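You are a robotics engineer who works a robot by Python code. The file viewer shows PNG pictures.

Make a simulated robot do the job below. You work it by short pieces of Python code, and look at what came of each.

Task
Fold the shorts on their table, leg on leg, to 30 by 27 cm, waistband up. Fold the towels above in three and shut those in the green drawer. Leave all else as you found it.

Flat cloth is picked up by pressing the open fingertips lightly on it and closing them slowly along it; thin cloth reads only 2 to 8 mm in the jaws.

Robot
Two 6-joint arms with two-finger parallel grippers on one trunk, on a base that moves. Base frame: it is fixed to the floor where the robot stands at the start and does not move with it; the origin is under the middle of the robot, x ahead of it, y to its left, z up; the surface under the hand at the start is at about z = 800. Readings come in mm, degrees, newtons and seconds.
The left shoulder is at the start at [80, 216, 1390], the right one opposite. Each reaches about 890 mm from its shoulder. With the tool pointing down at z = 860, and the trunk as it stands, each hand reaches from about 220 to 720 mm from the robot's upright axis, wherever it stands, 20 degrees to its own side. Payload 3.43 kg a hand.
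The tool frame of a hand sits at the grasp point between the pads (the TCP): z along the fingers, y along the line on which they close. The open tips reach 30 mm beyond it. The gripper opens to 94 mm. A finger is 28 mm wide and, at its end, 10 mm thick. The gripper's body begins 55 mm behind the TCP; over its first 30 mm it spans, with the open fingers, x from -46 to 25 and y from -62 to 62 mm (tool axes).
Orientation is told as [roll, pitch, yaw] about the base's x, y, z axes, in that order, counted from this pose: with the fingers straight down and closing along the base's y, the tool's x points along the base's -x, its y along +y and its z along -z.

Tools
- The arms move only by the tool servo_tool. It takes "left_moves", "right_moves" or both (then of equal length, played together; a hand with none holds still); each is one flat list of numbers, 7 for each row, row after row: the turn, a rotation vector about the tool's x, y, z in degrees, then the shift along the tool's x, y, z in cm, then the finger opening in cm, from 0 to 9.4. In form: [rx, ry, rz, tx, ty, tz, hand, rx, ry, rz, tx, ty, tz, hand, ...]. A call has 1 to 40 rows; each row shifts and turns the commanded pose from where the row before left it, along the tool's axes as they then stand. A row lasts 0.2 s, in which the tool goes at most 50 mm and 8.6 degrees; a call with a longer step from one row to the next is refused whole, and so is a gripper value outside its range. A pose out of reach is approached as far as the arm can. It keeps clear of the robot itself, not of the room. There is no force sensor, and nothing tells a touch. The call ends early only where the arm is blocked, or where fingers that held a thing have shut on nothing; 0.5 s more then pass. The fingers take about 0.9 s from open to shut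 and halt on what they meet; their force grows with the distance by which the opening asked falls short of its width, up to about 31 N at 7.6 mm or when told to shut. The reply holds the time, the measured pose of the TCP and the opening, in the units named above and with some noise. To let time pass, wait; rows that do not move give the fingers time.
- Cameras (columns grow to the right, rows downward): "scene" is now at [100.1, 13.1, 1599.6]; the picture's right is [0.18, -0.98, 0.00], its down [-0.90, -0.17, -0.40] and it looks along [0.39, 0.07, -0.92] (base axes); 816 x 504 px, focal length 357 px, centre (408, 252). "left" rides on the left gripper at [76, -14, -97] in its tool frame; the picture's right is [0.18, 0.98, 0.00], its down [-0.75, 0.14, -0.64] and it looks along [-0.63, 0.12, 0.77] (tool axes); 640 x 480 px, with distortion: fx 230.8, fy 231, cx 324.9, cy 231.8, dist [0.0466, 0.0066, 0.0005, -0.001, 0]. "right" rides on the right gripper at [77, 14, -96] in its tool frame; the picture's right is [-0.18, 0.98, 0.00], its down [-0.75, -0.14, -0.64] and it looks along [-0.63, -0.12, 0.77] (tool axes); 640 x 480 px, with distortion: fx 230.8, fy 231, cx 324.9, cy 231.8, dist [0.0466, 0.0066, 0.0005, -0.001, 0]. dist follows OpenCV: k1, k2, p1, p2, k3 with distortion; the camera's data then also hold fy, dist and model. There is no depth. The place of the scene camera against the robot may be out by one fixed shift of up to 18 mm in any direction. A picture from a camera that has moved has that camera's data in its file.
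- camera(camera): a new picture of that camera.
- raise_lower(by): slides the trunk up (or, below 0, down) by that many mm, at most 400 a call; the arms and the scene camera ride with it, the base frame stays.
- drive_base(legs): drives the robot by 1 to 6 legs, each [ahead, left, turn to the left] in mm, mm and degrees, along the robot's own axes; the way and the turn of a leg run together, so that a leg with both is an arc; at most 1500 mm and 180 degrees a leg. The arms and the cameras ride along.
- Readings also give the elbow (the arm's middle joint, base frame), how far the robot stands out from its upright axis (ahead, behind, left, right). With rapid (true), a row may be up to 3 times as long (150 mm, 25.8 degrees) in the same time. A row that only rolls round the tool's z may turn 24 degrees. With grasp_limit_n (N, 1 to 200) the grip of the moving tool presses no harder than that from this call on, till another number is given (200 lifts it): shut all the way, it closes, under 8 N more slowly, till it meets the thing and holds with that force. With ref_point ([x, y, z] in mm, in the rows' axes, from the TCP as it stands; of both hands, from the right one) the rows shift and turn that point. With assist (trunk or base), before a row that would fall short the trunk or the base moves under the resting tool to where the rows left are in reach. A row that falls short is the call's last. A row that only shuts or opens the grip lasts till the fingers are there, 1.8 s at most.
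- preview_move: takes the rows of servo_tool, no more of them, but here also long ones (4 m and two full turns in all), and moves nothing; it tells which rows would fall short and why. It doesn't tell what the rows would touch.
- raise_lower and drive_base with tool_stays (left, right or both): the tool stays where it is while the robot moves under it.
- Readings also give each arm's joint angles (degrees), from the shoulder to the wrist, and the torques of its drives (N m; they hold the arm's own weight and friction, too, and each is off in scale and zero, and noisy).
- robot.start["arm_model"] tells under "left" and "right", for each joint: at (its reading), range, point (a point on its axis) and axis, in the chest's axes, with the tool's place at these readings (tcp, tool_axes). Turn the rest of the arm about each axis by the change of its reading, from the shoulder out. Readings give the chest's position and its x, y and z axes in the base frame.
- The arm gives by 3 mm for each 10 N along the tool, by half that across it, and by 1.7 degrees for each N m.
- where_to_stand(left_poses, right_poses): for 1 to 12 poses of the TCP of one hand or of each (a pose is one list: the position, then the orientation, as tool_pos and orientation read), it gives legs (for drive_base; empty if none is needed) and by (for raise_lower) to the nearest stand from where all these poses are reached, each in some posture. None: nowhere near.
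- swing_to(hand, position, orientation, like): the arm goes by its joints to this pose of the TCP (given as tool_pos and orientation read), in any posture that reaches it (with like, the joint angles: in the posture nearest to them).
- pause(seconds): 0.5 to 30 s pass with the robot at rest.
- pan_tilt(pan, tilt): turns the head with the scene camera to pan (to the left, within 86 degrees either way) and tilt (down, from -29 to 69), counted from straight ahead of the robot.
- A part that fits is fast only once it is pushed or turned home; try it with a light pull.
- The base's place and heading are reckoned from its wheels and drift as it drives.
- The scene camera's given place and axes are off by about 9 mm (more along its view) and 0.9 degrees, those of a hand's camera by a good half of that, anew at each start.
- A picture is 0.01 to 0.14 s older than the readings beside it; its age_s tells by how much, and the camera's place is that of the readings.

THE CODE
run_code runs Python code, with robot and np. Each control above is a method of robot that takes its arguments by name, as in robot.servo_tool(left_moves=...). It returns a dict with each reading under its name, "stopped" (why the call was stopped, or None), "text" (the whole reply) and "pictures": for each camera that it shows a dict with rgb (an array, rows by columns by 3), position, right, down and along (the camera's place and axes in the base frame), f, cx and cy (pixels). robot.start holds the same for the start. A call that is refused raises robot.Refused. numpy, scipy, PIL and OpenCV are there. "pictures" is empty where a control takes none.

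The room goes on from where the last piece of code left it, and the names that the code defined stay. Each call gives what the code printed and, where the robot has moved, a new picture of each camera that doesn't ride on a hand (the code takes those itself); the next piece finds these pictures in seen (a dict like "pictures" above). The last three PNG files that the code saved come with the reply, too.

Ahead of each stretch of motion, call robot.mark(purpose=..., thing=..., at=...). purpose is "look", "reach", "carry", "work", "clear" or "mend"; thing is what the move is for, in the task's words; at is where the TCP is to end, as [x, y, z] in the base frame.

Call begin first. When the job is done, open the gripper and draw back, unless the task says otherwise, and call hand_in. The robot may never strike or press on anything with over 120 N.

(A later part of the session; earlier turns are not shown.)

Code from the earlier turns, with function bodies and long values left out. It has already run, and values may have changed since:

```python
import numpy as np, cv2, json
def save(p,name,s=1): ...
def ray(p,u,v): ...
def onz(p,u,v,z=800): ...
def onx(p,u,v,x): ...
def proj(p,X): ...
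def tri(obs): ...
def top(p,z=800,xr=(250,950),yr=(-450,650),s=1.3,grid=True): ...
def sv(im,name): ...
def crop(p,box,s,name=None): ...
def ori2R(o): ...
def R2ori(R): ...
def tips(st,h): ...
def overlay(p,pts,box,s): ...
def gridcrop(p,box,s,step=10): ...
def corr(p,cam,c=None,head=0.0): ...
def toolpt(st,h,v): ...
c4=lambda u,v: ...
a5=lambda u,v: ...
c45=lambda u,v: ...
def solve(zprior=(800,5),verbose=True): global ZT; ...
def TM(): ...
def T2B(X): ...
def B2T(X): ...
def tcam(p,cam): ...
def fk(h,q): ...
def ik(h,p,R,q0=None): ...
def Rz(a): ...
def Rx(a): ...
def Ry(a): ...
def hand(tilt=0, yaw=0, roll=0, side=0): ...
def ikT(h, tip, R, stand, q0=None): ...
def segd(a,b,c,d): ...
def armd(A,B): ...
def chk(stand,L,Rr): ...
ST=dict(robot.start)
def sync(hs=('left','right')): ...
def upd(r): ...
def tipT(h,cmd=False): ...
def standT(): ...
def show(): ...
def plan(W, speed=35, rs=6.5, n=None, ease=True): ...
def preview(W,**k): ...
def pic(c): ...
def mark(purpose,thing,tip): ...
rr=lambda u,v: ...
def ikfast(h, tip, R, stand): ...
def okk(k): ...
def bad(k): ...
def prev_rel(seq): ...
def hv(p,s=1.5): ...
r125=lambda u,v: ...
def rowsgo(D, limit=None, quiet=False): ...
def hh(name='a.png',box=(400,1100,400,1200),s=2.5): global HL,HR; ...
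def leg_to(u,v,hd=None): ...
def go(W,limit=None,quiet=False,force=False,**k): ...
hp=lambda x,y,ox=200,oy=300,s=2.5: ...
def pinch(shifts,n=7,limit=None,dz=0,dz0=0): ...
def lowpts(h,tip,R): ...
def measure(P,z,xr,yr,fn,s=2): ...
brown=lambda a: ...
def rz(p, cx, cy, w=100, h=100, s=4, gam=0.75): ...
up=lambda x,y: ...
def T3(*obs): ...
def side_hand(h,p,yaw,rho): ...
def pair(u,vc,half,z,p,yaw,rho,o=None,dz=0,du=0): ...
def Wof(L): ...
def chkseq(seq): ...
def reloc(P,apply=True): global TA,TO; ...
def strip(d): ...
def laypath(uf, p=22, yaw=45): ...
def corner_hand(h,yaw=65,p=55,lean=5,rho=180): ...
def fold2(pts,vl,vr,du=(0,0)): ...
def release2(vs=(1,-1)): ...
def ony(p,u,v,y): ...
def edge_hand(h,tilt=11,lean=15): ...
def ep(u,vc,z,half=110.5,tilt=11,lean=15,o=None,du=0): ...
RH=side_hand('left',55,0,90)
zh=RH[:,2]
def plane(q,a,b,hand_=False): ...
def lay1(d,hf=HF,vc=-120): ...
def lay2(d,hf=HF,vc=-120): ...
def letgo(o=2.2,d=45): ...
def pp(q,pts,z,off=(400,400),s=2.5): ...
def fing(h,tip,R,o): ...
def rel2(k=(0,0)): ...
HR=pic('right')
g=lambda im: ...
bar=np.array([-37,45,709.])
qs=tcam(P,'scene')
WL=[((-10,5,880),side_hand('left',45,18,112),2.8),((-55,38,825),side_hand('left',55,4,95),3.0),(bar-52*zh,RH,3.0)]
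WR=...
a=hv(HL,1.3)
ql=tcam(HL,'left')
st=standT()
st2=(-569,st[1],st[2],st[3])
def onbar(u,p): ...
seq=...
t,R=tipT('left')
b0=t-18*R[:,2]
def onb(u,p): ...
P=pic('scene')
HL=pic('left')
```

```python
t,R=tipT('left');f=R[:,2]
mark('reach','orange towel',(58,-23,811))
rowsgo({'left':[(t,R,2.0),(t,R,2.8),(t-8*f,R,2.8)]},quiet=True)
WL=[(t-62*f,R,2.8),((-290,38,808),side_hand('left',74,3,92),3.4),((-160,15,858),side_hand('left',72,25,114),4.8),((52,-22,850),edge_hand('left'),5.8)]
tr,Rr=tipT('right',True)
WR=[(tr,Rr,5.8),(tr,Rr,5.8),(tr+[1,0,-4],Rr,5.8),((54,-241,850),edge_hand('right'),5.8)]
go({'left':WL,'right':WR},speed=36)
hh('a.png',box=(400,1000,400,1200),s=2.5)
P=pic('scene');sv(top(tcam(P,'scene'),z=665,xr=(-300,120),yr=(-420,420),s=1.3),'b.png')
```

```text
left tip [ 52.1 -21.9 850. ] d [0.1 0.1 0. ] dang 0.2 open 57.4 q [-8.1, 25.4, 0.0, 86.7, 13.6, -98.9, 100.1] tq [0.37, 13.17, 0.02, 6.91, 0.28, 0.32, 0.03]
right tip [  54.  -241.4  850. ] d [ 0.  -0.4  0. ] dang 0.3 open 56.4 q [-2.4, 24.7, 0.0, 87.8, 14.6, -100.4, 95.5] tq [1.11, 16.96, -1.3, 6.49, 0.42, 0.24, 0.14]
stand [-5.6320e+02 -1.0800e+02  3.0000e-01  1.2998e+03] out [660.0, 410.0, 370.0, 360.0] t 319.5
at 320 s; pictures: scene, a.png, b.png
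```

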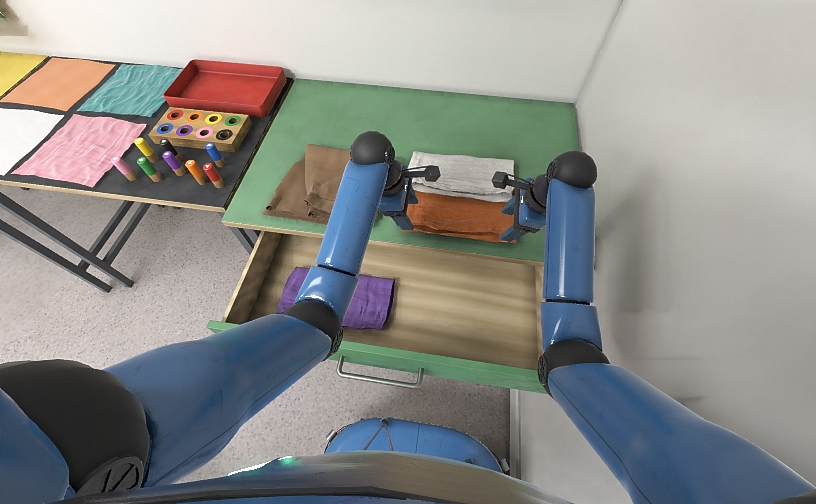

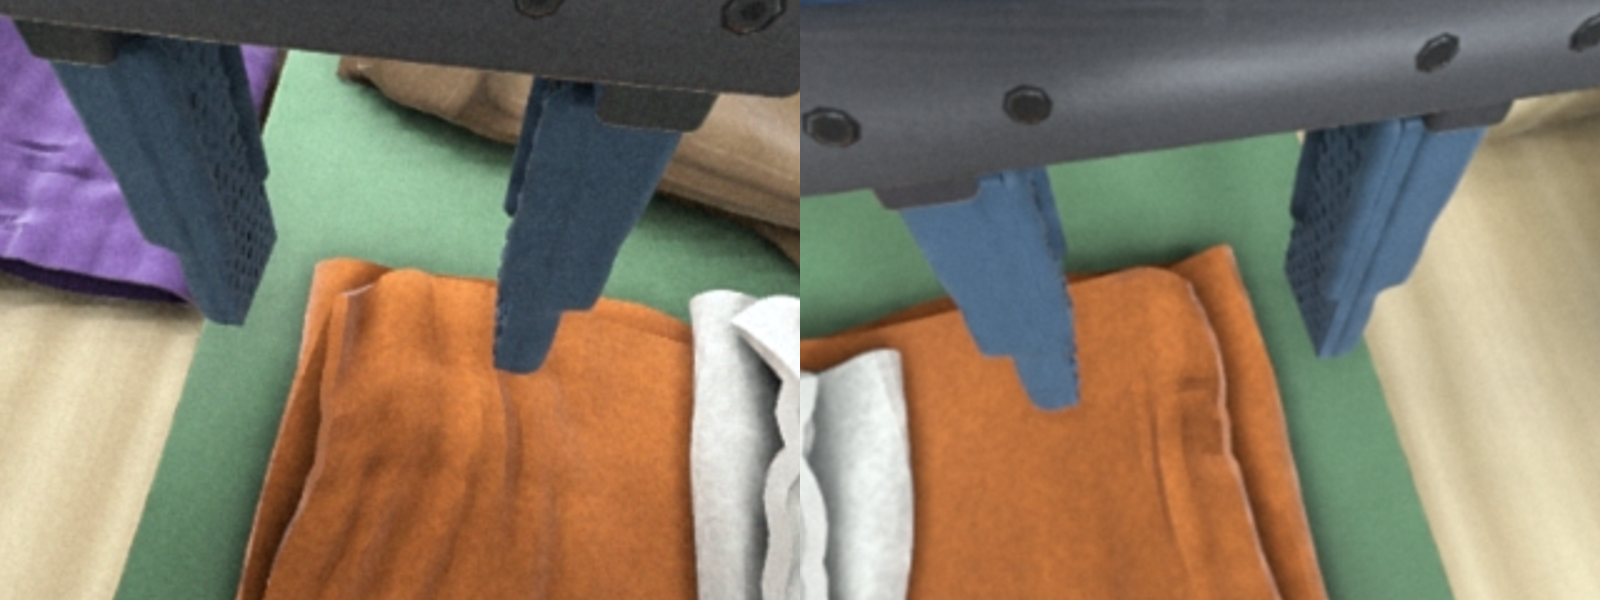

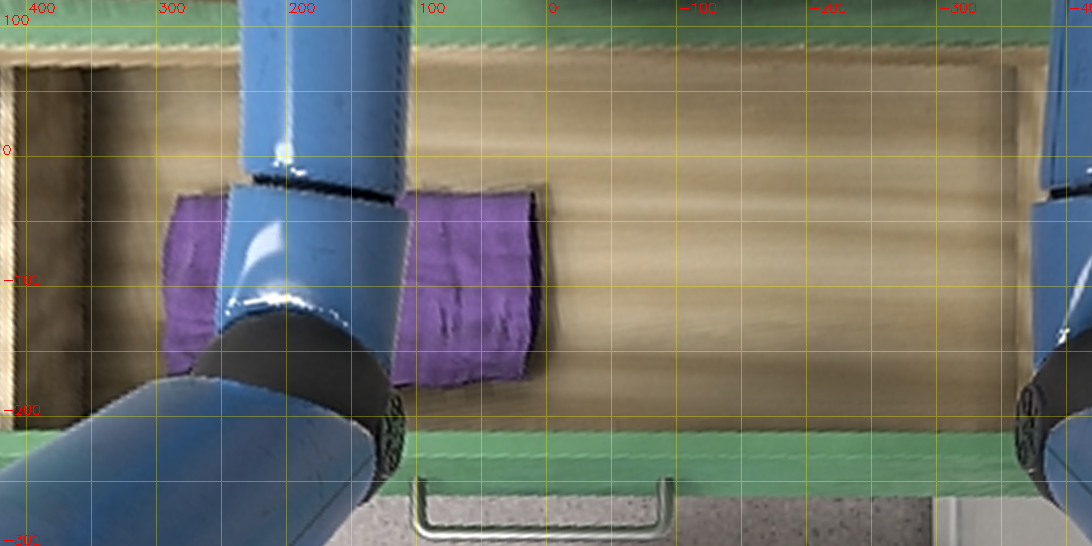

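```python
ql=tcam(HL,'left');qr=tcam(HR,'right')
print('L fold',pp(ql,[(315,264),(302,330),(288,390)],806),'flap',pp(ql,[(346,294),(330,390),(315,470)],818),'side',pp(ql,[(410,270),(490,280)],815))
print('R fold',pp(qr,[(430,246),(458,330),(482,420)],806),'flap',pp(qr,[(392,284),(420,345),(428,440)],818),'side',pp(qr,[(350,268),(275,283)],815))
```

```text
L fold [[33.0, -2.5, 806.0], [33.9, -24.3, 806.0], [34.1, -42.5, 806.0]] flap [[44.8, -13.7, 818.0], [46.1, -41.6, 818.0], [46.7, -62.0, 818.0]] side [[62.9, -0.9, 815.0], [88.7, 1.6, 815.0]]
R fold [[38.9, -278.1, 806.0], [36.6, -247.7, 806.0], [36.2, -219.8, 806.0]] flap [[53.5, -263.8, 818.0], [49.0, -243.1, 818.0], [52.5, -216.8, 818.0]] side [[66.3, -273.5, 815.0], [91.8, -274.4, 815.0]]
at 320 s; pictures: none, as the robot has not moved
```

```python
go({'left':[((59.5,-28,811),edge_hand('left'),5.8)],'right':[((62.5,-248,811),edge_hand('right'),5.8)]},speed=24)
hh('b.png',box=(400,1000,400,1200),s=2.5)
pinch({'left':(14,0,0),'right':(14,0,0)},n=6,dz=-3.5,dz0=-0.5)
hh('a.png',box=(400,1000,400,1200),s=2.5)
```

```text
left tip [ 59.7 -28.1 811. ] d [ 0.2 -0.1 -0. ] dang 0.1 open 57.4 q [-8.7, 25.4, 0.0, 79.5, 13.3, -91.8, 99.0] tq [0.46, 13.02, -0.01, 6.11, 0.34, 0.28, -0.06]
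right tip [  62.8 -248.3  811.2] d [ 0.3 -0.3  0.2] dang 0.3 open 56.4 q [-1.5, 24.7, 0.0, 80.6, 14.5, -93.7, 92.9] tq [0.56, 17.0, -1.36, 6.22, 0.31, 0.4, 0.15]
stand [-5.6320e+02 -1.0790e+02  3.0000e-01  1.2999e+03] out [660.0, 410.0, 370.0, 360.0] t 320.7
left tip [ 72.9 -28.6 811.2] d [-0.6 -0.6  4.2] dang 0.4 open 11.8 q [-8.5, 27.6, 0.0, 75.7, 13.3, -89.9, 98.4] tq [1.07, 10.96, -0.05, 4.08, -0.21, 0.2, 0.06]
right tip [  76.  -247.6  811.1] d [-0.5  0.4  4.1] dang 0.6 open 12.1 q [-1.3, 27.0, 0.0, 76.6, 15.1, -91.9, 91.8] tq [1.83, 15.39, -1.38, 4.66, -0.15, 0.33, 0.12]
stand [-5.6320e+02 -1.0790e+02  3.0000e-01  1.2998e+03] out [670.0, 410.0, 370.0, 360.0] t 322.9
at 323 s; pictures: scene, b.png, a.png
```

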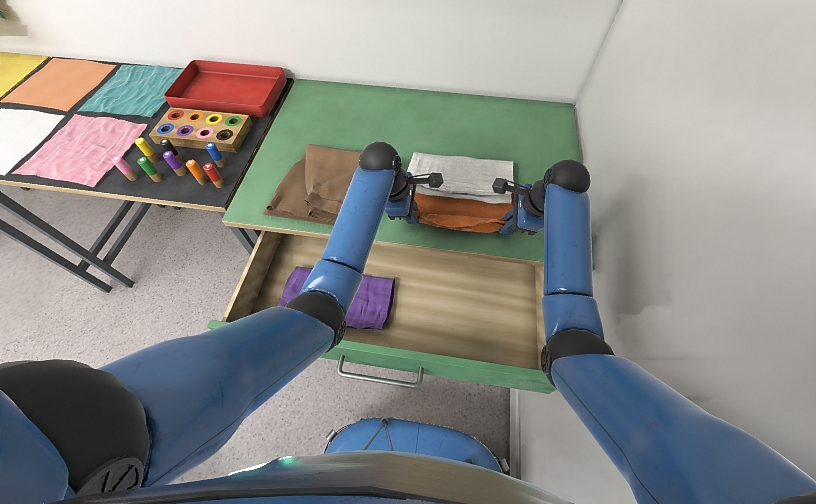

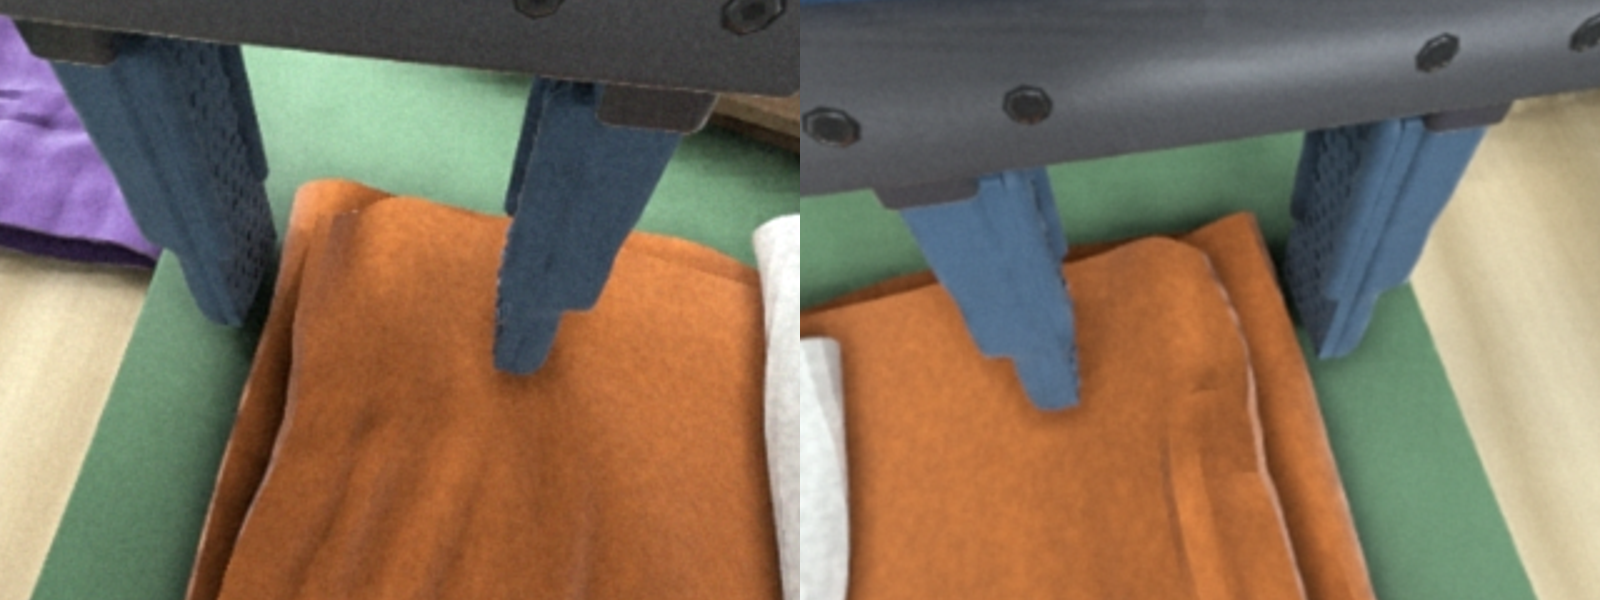

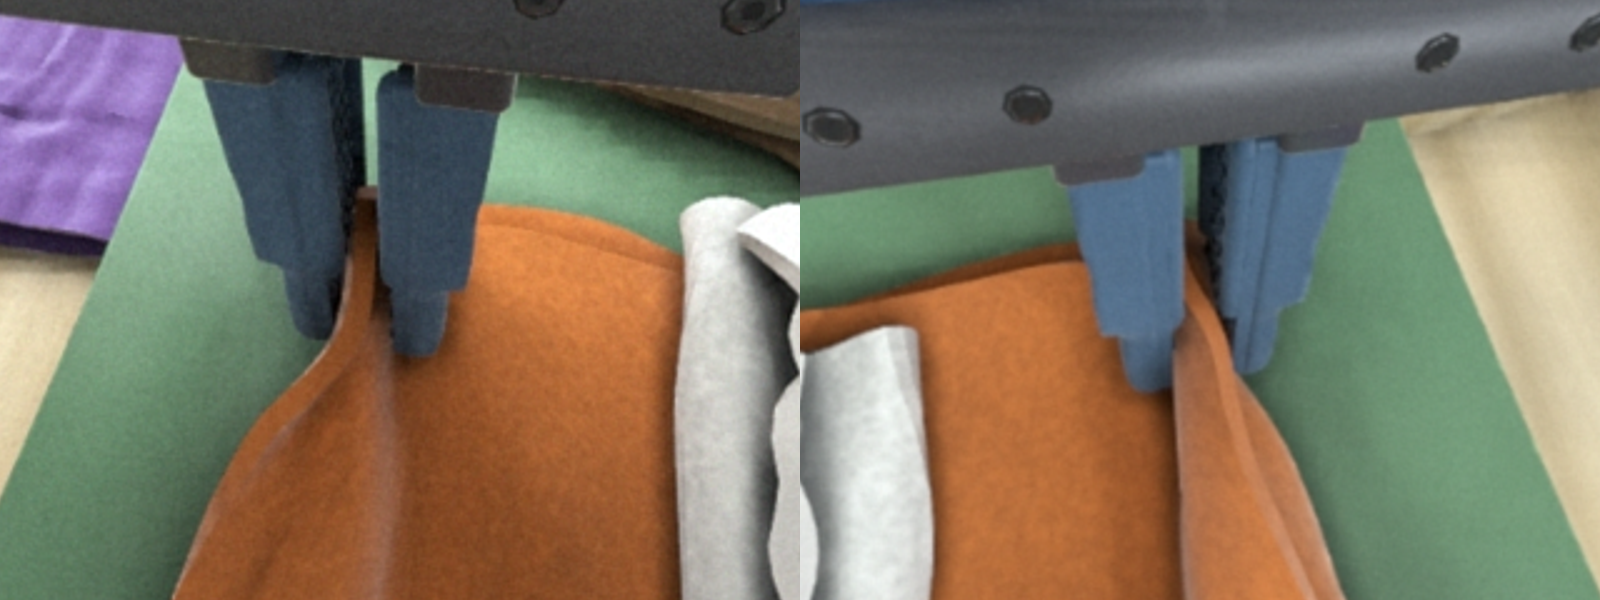

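```python
mark('carry','orange towel',(-148,-45,680))
go(Wof([ep(62,-138,822,half=110,du=-1.5),ep(5,-139,835,half=110,tilt=15,du=-1)]),speed=18)
hh('a.png',box=(300,1200,300,1300),s=2.5)
P=pic('scene');sv(top(tcam(P,'scene'),z=815,xr=(-80,380),yr=(-400,150),s=1.8),'b.png')
```

```text
left tip [  4.3 -29.3 835.1] d [ 0.3 -0.3  0.1] dang 0.2 open 11.5 q [-10.2, 15.2, 0.0, 98.8, 12.4, -96.6, 101.3] tq [0.65, 11.05, -0.08, 6.78, 0.08, 0.32, 0.02]
right tip [   6.3 -249.1  835.6] d [ 0.3 -0.1  0.6] dang 0.3 open 10.8 q [-1.7, 14.4, 0.0, 100.0, 14.5, -98.9, 94.0] tq [1.91, 14.35, -1.31, 6.22, 0.18, 0.36, 0.1]
stand [-5.6320e+02 -1.0790e+02  3.0000e-01  1.2998e+03] out [600.0, 410.0, 370.0, 360.0] t 324.6
at 325 s; pictures: scene, a.png, b.png
```

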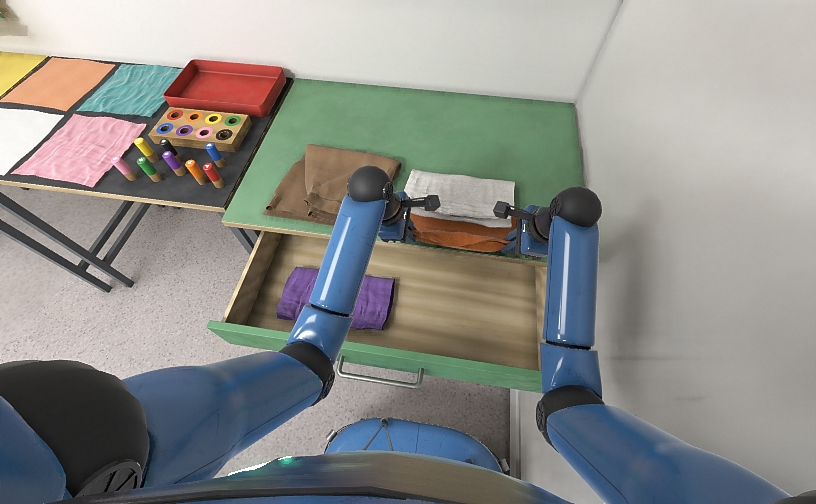

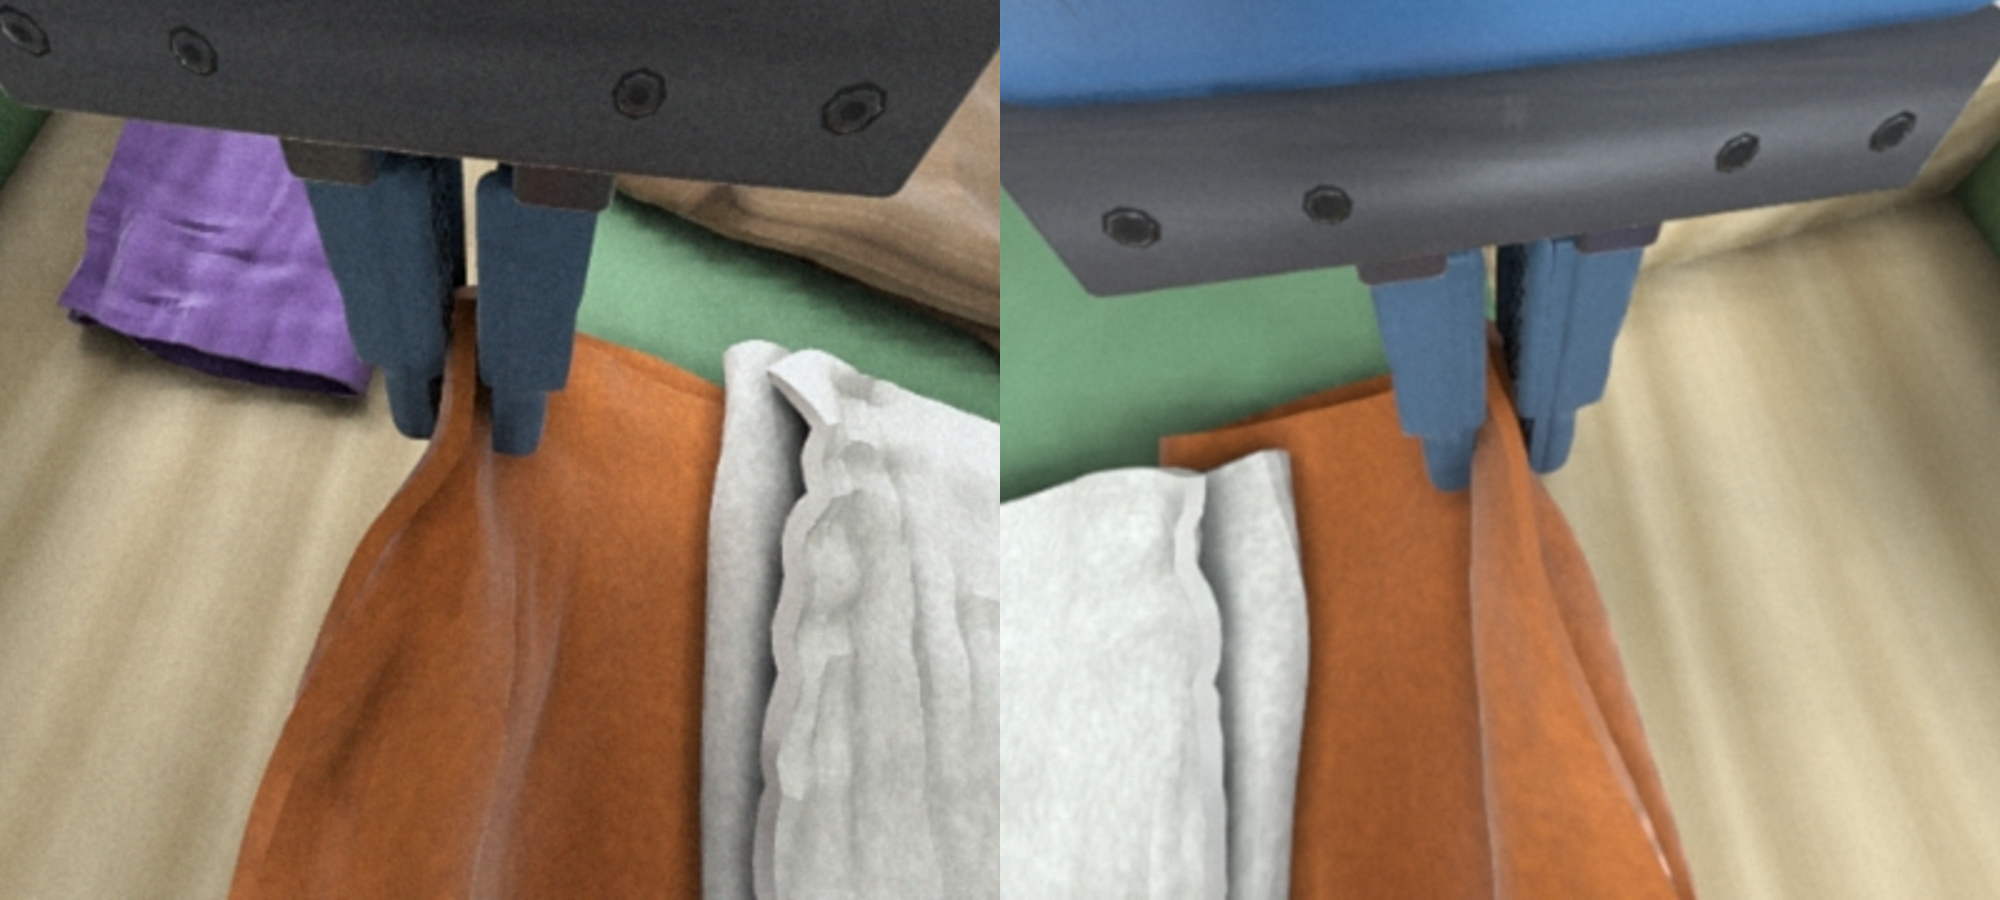

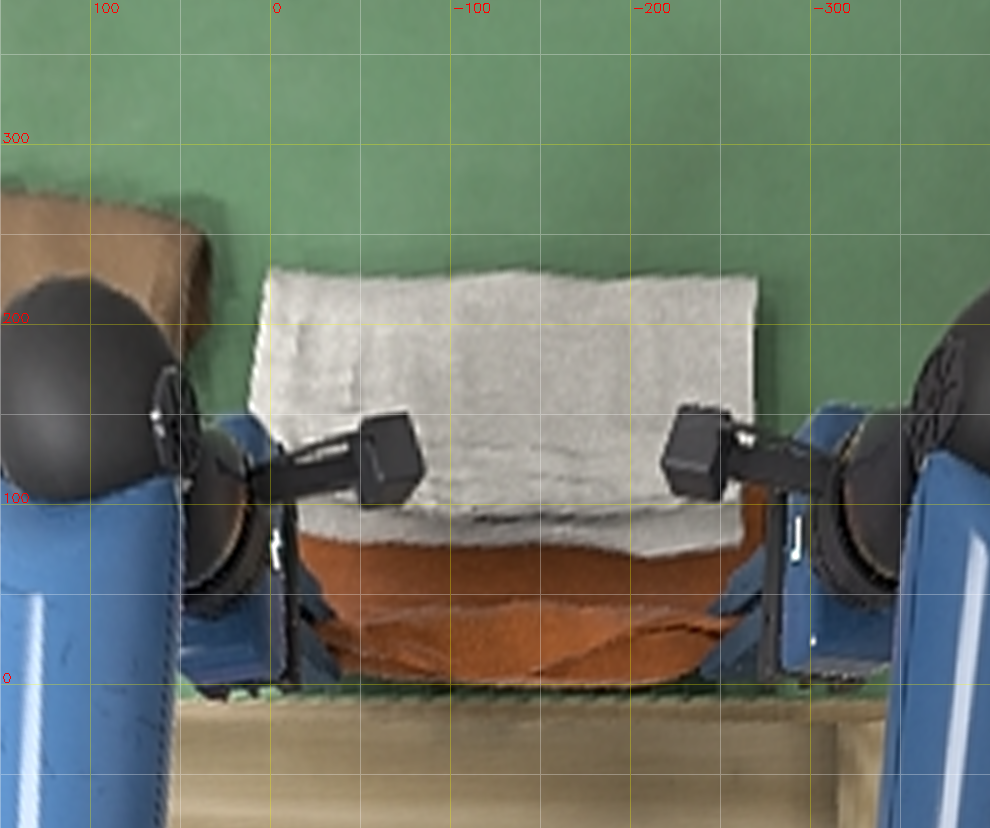

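```python
go(Wof([ep(30,-139,885,half=110,tilt=20),ep(62,-139,922,half=110,tilt=26),ep(72,-139,958,half=110,tilt=30)]),speed=22)
hh('a.png',box=(300,1200,300,1300),s=2.5)
P=pic('scene');sv(gridcrop(P,(370,130,560,270),6,step=20),'b.png')
```

```text
left tip [ 72.5 -29.4 958. ] d [ 0.5 -0.4 -0. ] dang 0.2 open 10.8 q [-10.0, 23.7, 0.0, 105.5, 10.1, -97.4, 99.9] tq [1.35, 12.55, 0.05, 6.28, 0.05, 0.78, -0.02]
right tip [  72.4 -249.1  958. ] d [ 0.4 -0.1  0. ] dang 0.3 open 10.8 q [-1.6, 22.7, 0.0, 107.2, 14.3, -99.5, 94.0] tq [2.01, 16.22, -1.42, 5.76, 0.14, 0.72, 0.07]
stand [-5.6320e+02 -1.0800e+02  3.0000e-01  1.2998e+03] out [650.0, 410.0, 370.0, 360.0] t 326.8
at 328 s; pictures: scene, a.png, b.png
```

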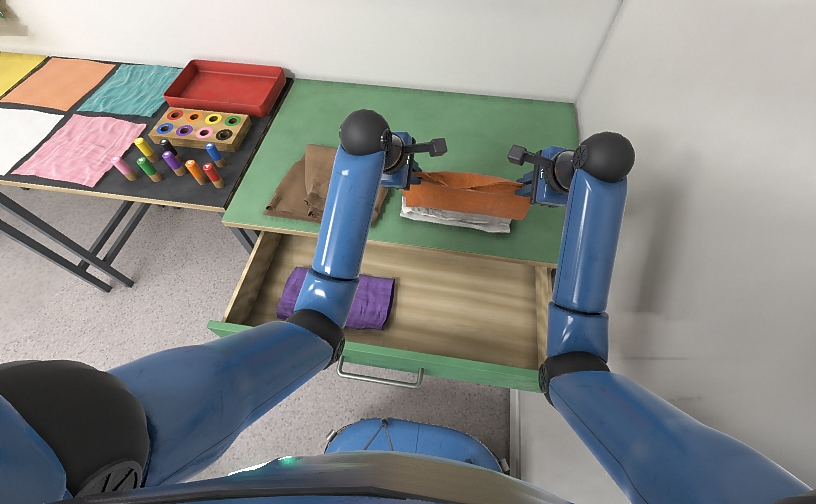

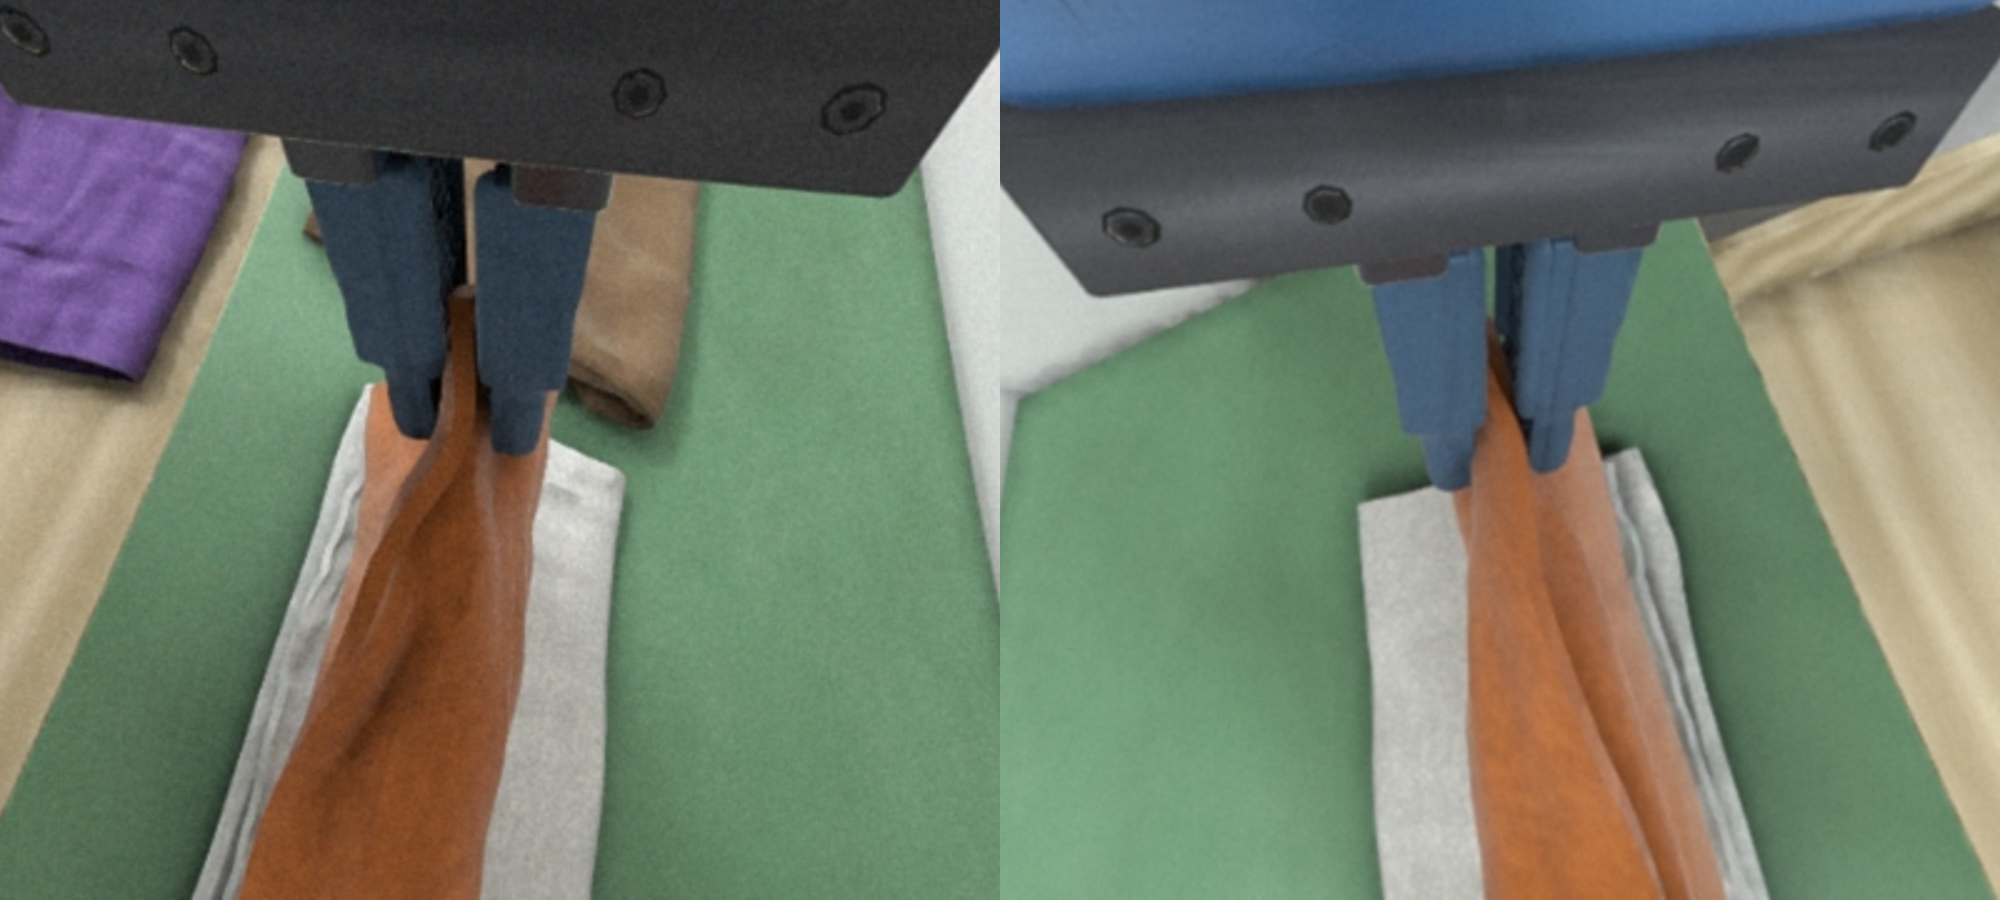

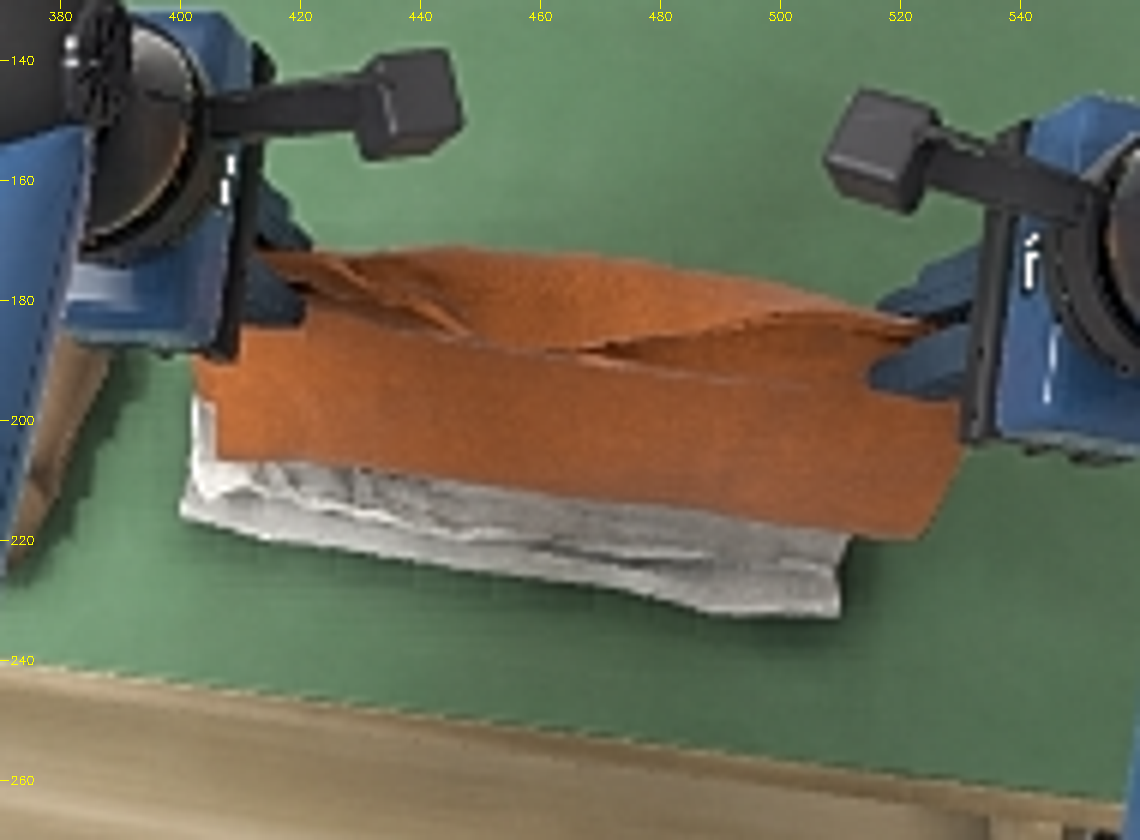

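```python
go(Wof([ep(20,-146,955,half=110,tilt=30),ep(-30,-153,925,half=110,tilt=27),ep(-33,-155,825,half=110,tilt=16)]),speed=26)
hh('a.png',box=(300,1200,300,1300),s=2.5)
P=pic('scene');sv(gridcrop(P,(370,190,560,330),6,step=20),'b.png')
```

```text
left tip [-32.1 -45.6 824.7] d [ 0.9 -0.6 -0.3] dang 0.4 open 10.8 q [-13.7, 9.0, 0.0, 105.0, 10.7, -94.7, 103.9] tq [0.35, 8.32, -0.02, 7.01, 0.13, 0.2, 0.04]
right tip [ -32.5 -264.7  825.3] d [0.5 0.3 0.3] dang 0.4 open 10.8 q [0.6, 7.1, 0.0, 107.5, 15.4, -98.1, 91.7] tq [1.25, 10.96, -1.37, 6.67, 0.21, 0.28, 0.2]
stand [-5.6320e+02 -1.0790e+02  3.0000e-01  1.2998e+03] out [560.0, 410.0, 370.0, 360.0] t 330.5
at 332 s; pictures: scene, a.png, b.png
```

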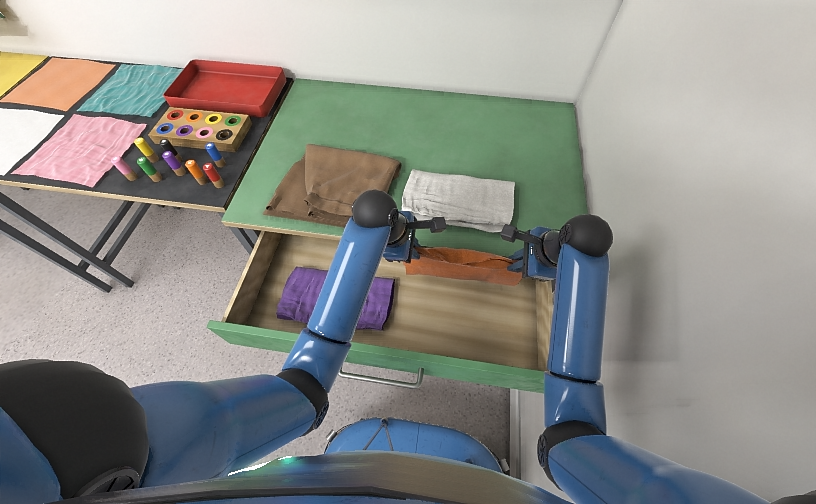

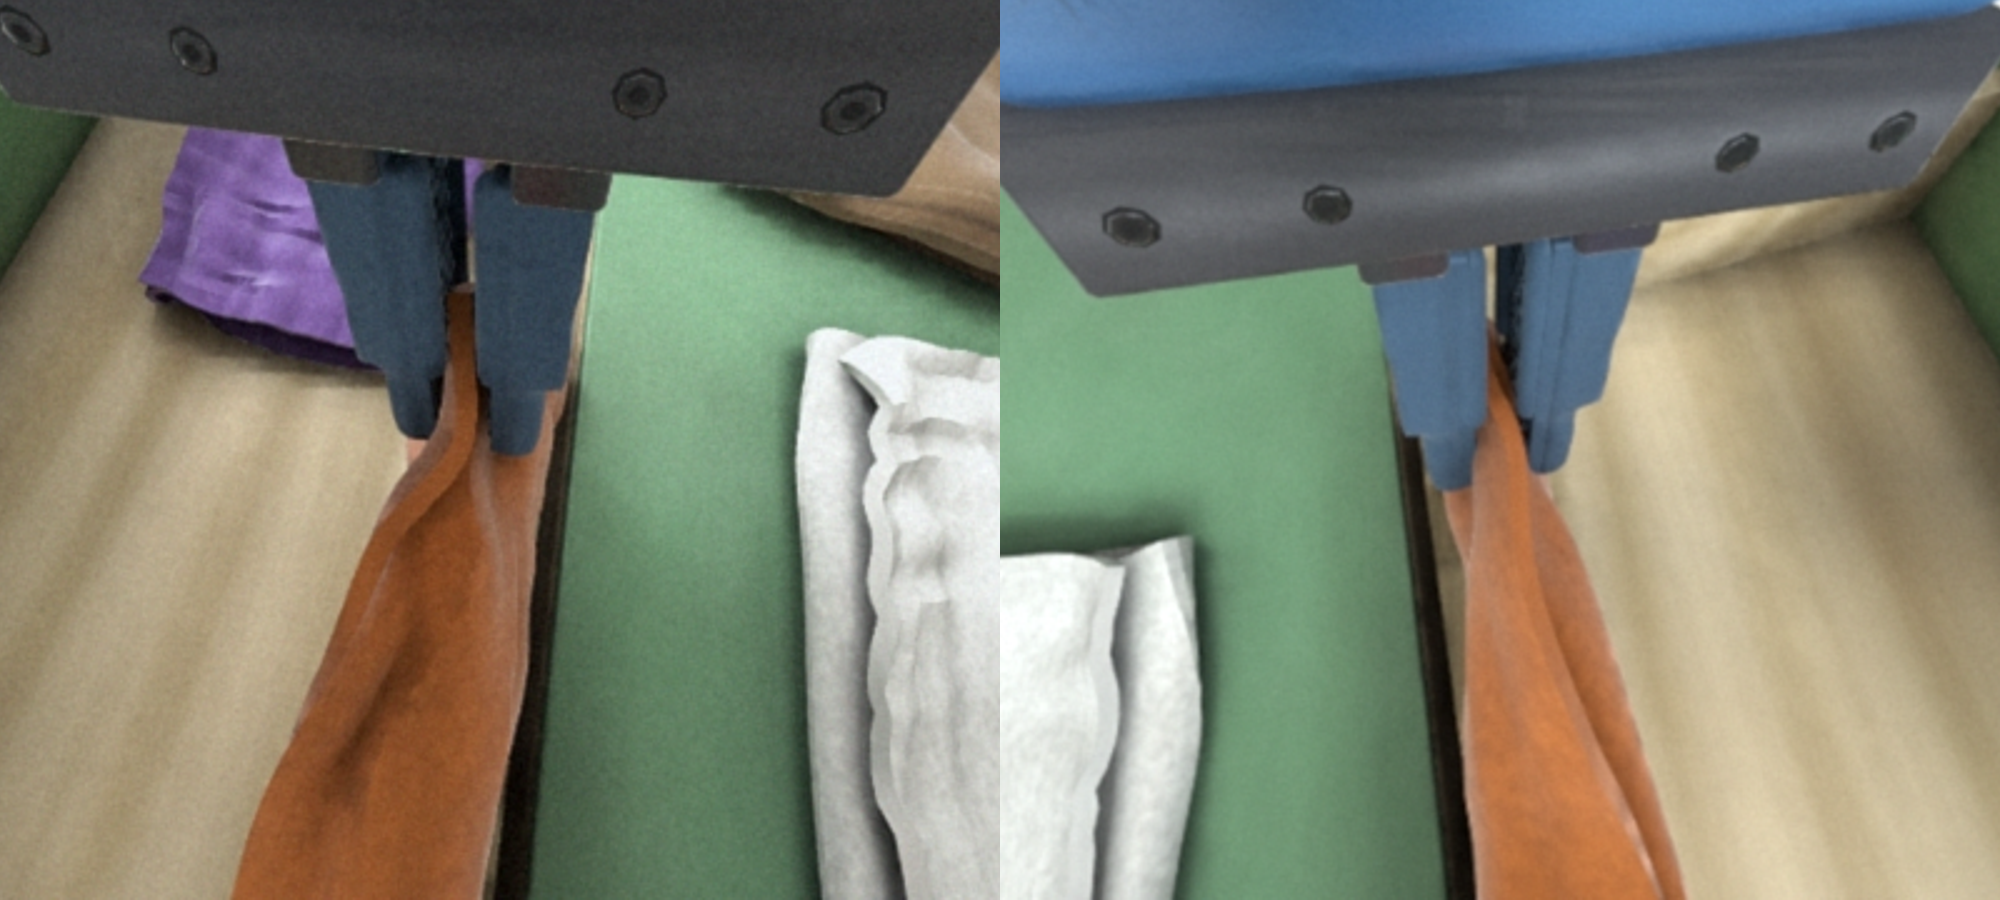

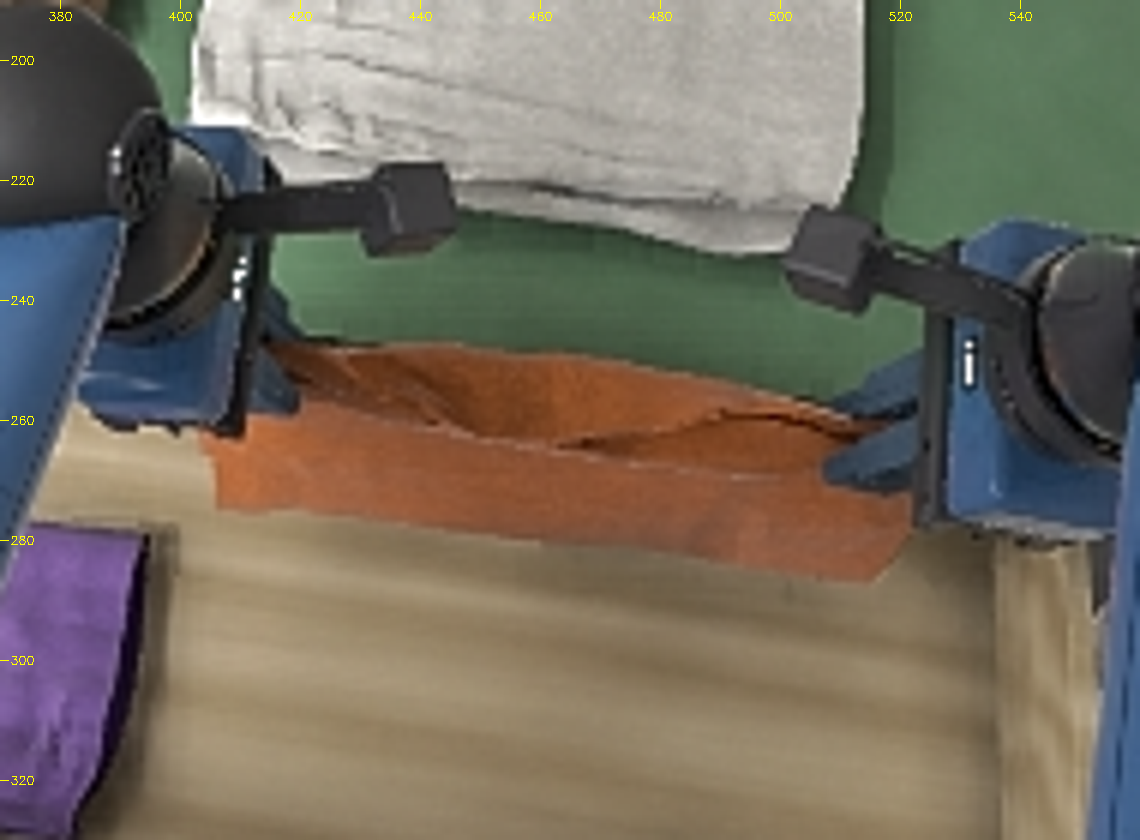

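```python
e=lambda u,z,tl,o=None:ep(u,-155,z,half=110,tilt=tl,o=o)
go(Wof([e(-38,800,15),e(-56,775,14),e(-92,744,12),e(-128,709,10),e(-149,680,8)]),speed=22)
P=pic('scene');hh('a.png',box=(0,1600,0,1200),s=1.5)
sv(top(tcam(P,'scene'),z=672,xr=(-300,100),yr=(-400,100),s=2),'b.png')
```

```text
left tip [-149.1  -45.6  680.1] d [-0.1 -0.6  0.1] dang 0.1 open 10.5 q [-17.1, -6.2, 0.0, 97.3, 12.3, -79.2, 104.8] tq [0.88, 3.78, -0.17, 6.01, 0.31, -0.08, 0.1]
right tip [-148.9 -265.   681. ] d [ 0.1 -0.   1. ] dang 0.2 open 10.2 q [0.8, -8.5, 0.0, 99.7, 15.4, -83.5, 87.6] tq [1.42, 5.46, -1.36, 5.51, 0.03, -0.02, 0.2]
stand [-5.6320e+02 -1.0790e+02  3.0000e-01  1.2999e+03] out [450.0, 410.0, 370.0, 360.0] t 334.8
at 335 s; pictures: scene, a.png, b.png
```

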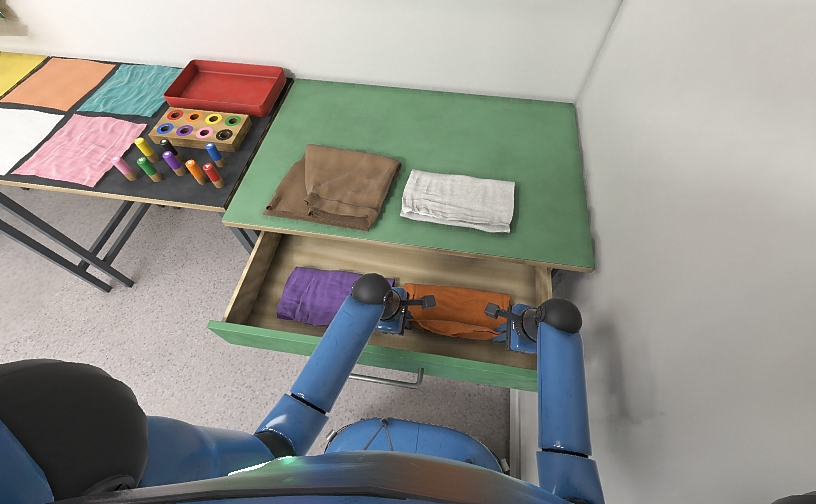

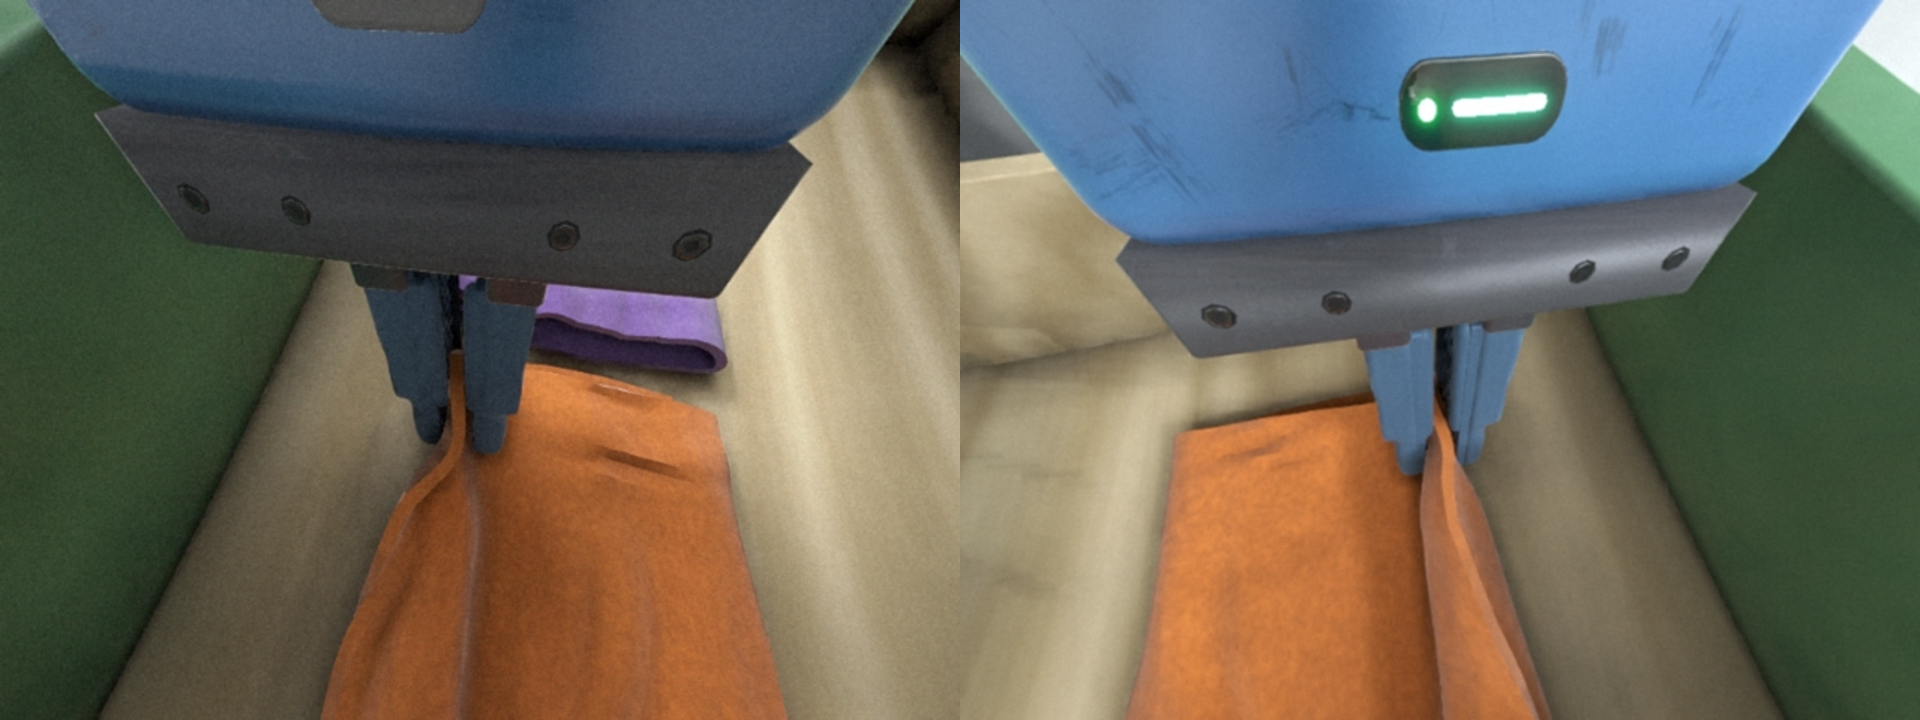

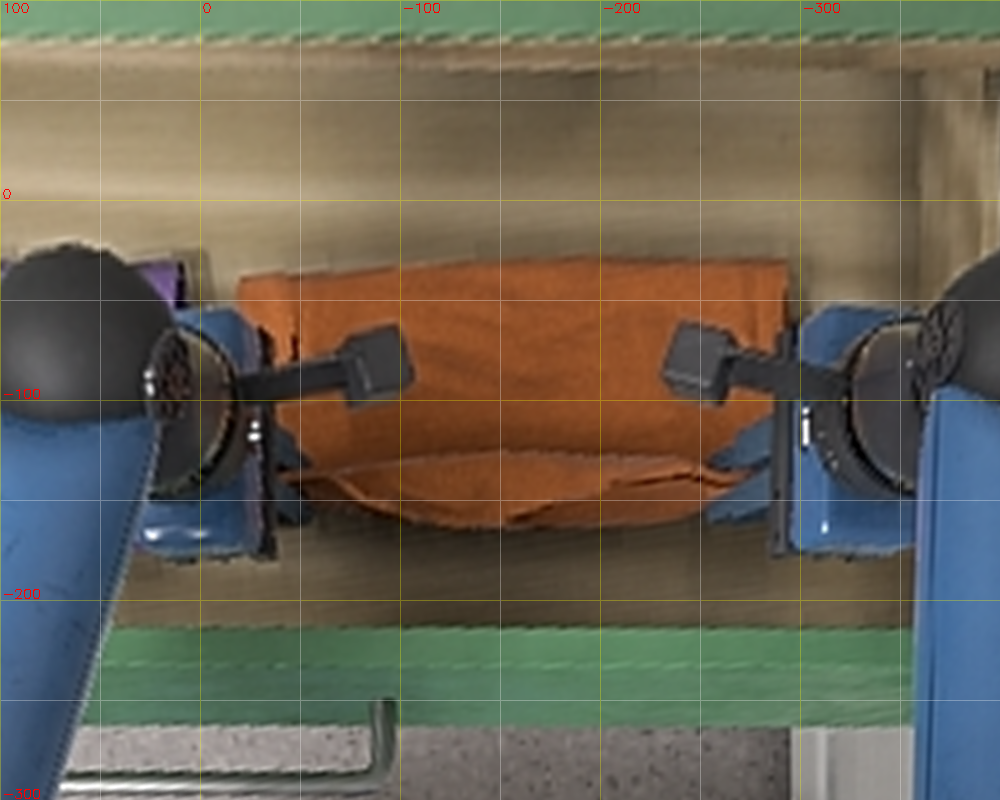

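```python
mark('clear','orange towel',(-160,-45,728))
rowsgo(Wof([e(-152,679,7,2.2),e(-156,679,6,3.8),e(-159,680,5,5.4),e(-159,681,5,5.8),e(-160,684,5,5.8),e(-161,694,5,5.8),e(-162,710,5,5.8),e(-160,728,5,5.8)]))
P=pic('scene');hh('a.png',box=(0,1600,0,1200),s=1.5)
sv(top(tcam(P,'scene'),z=812,xr=(0,300),yr=(-350,100),s=2.4),'b.png')
```

```text
left tip [-159.3  -45.   728.8] d [ 0.7 -0.   0.8] dang 0.3 open 58.0 q [-17.0, -6.2, 0.0, 106.4, 12.9, -90.6, 107.3] tq [0.54, 4.44, 0.09, 6.1, 0.49, 0.08, -0.06]
right tip [-160.2 -265.2  728.4] d [-0.2 -0.2  0.4] dang 0.3 open 58.0 q [0.5, -8.6, 0.0, 108.7, 14.9, -94.9, 91.0] tq [1.0, 6.84, -1.48, 6.25, 0.49, 0.15, 0.12]
stand [-5.6320e+02 -1.0790e+02  3.0000e-01  1.2998e+03] out [440.0, 410.0, 370.0, 360.0] t 337.1
at 337 s; pictures: scene, a.png, b.png
```

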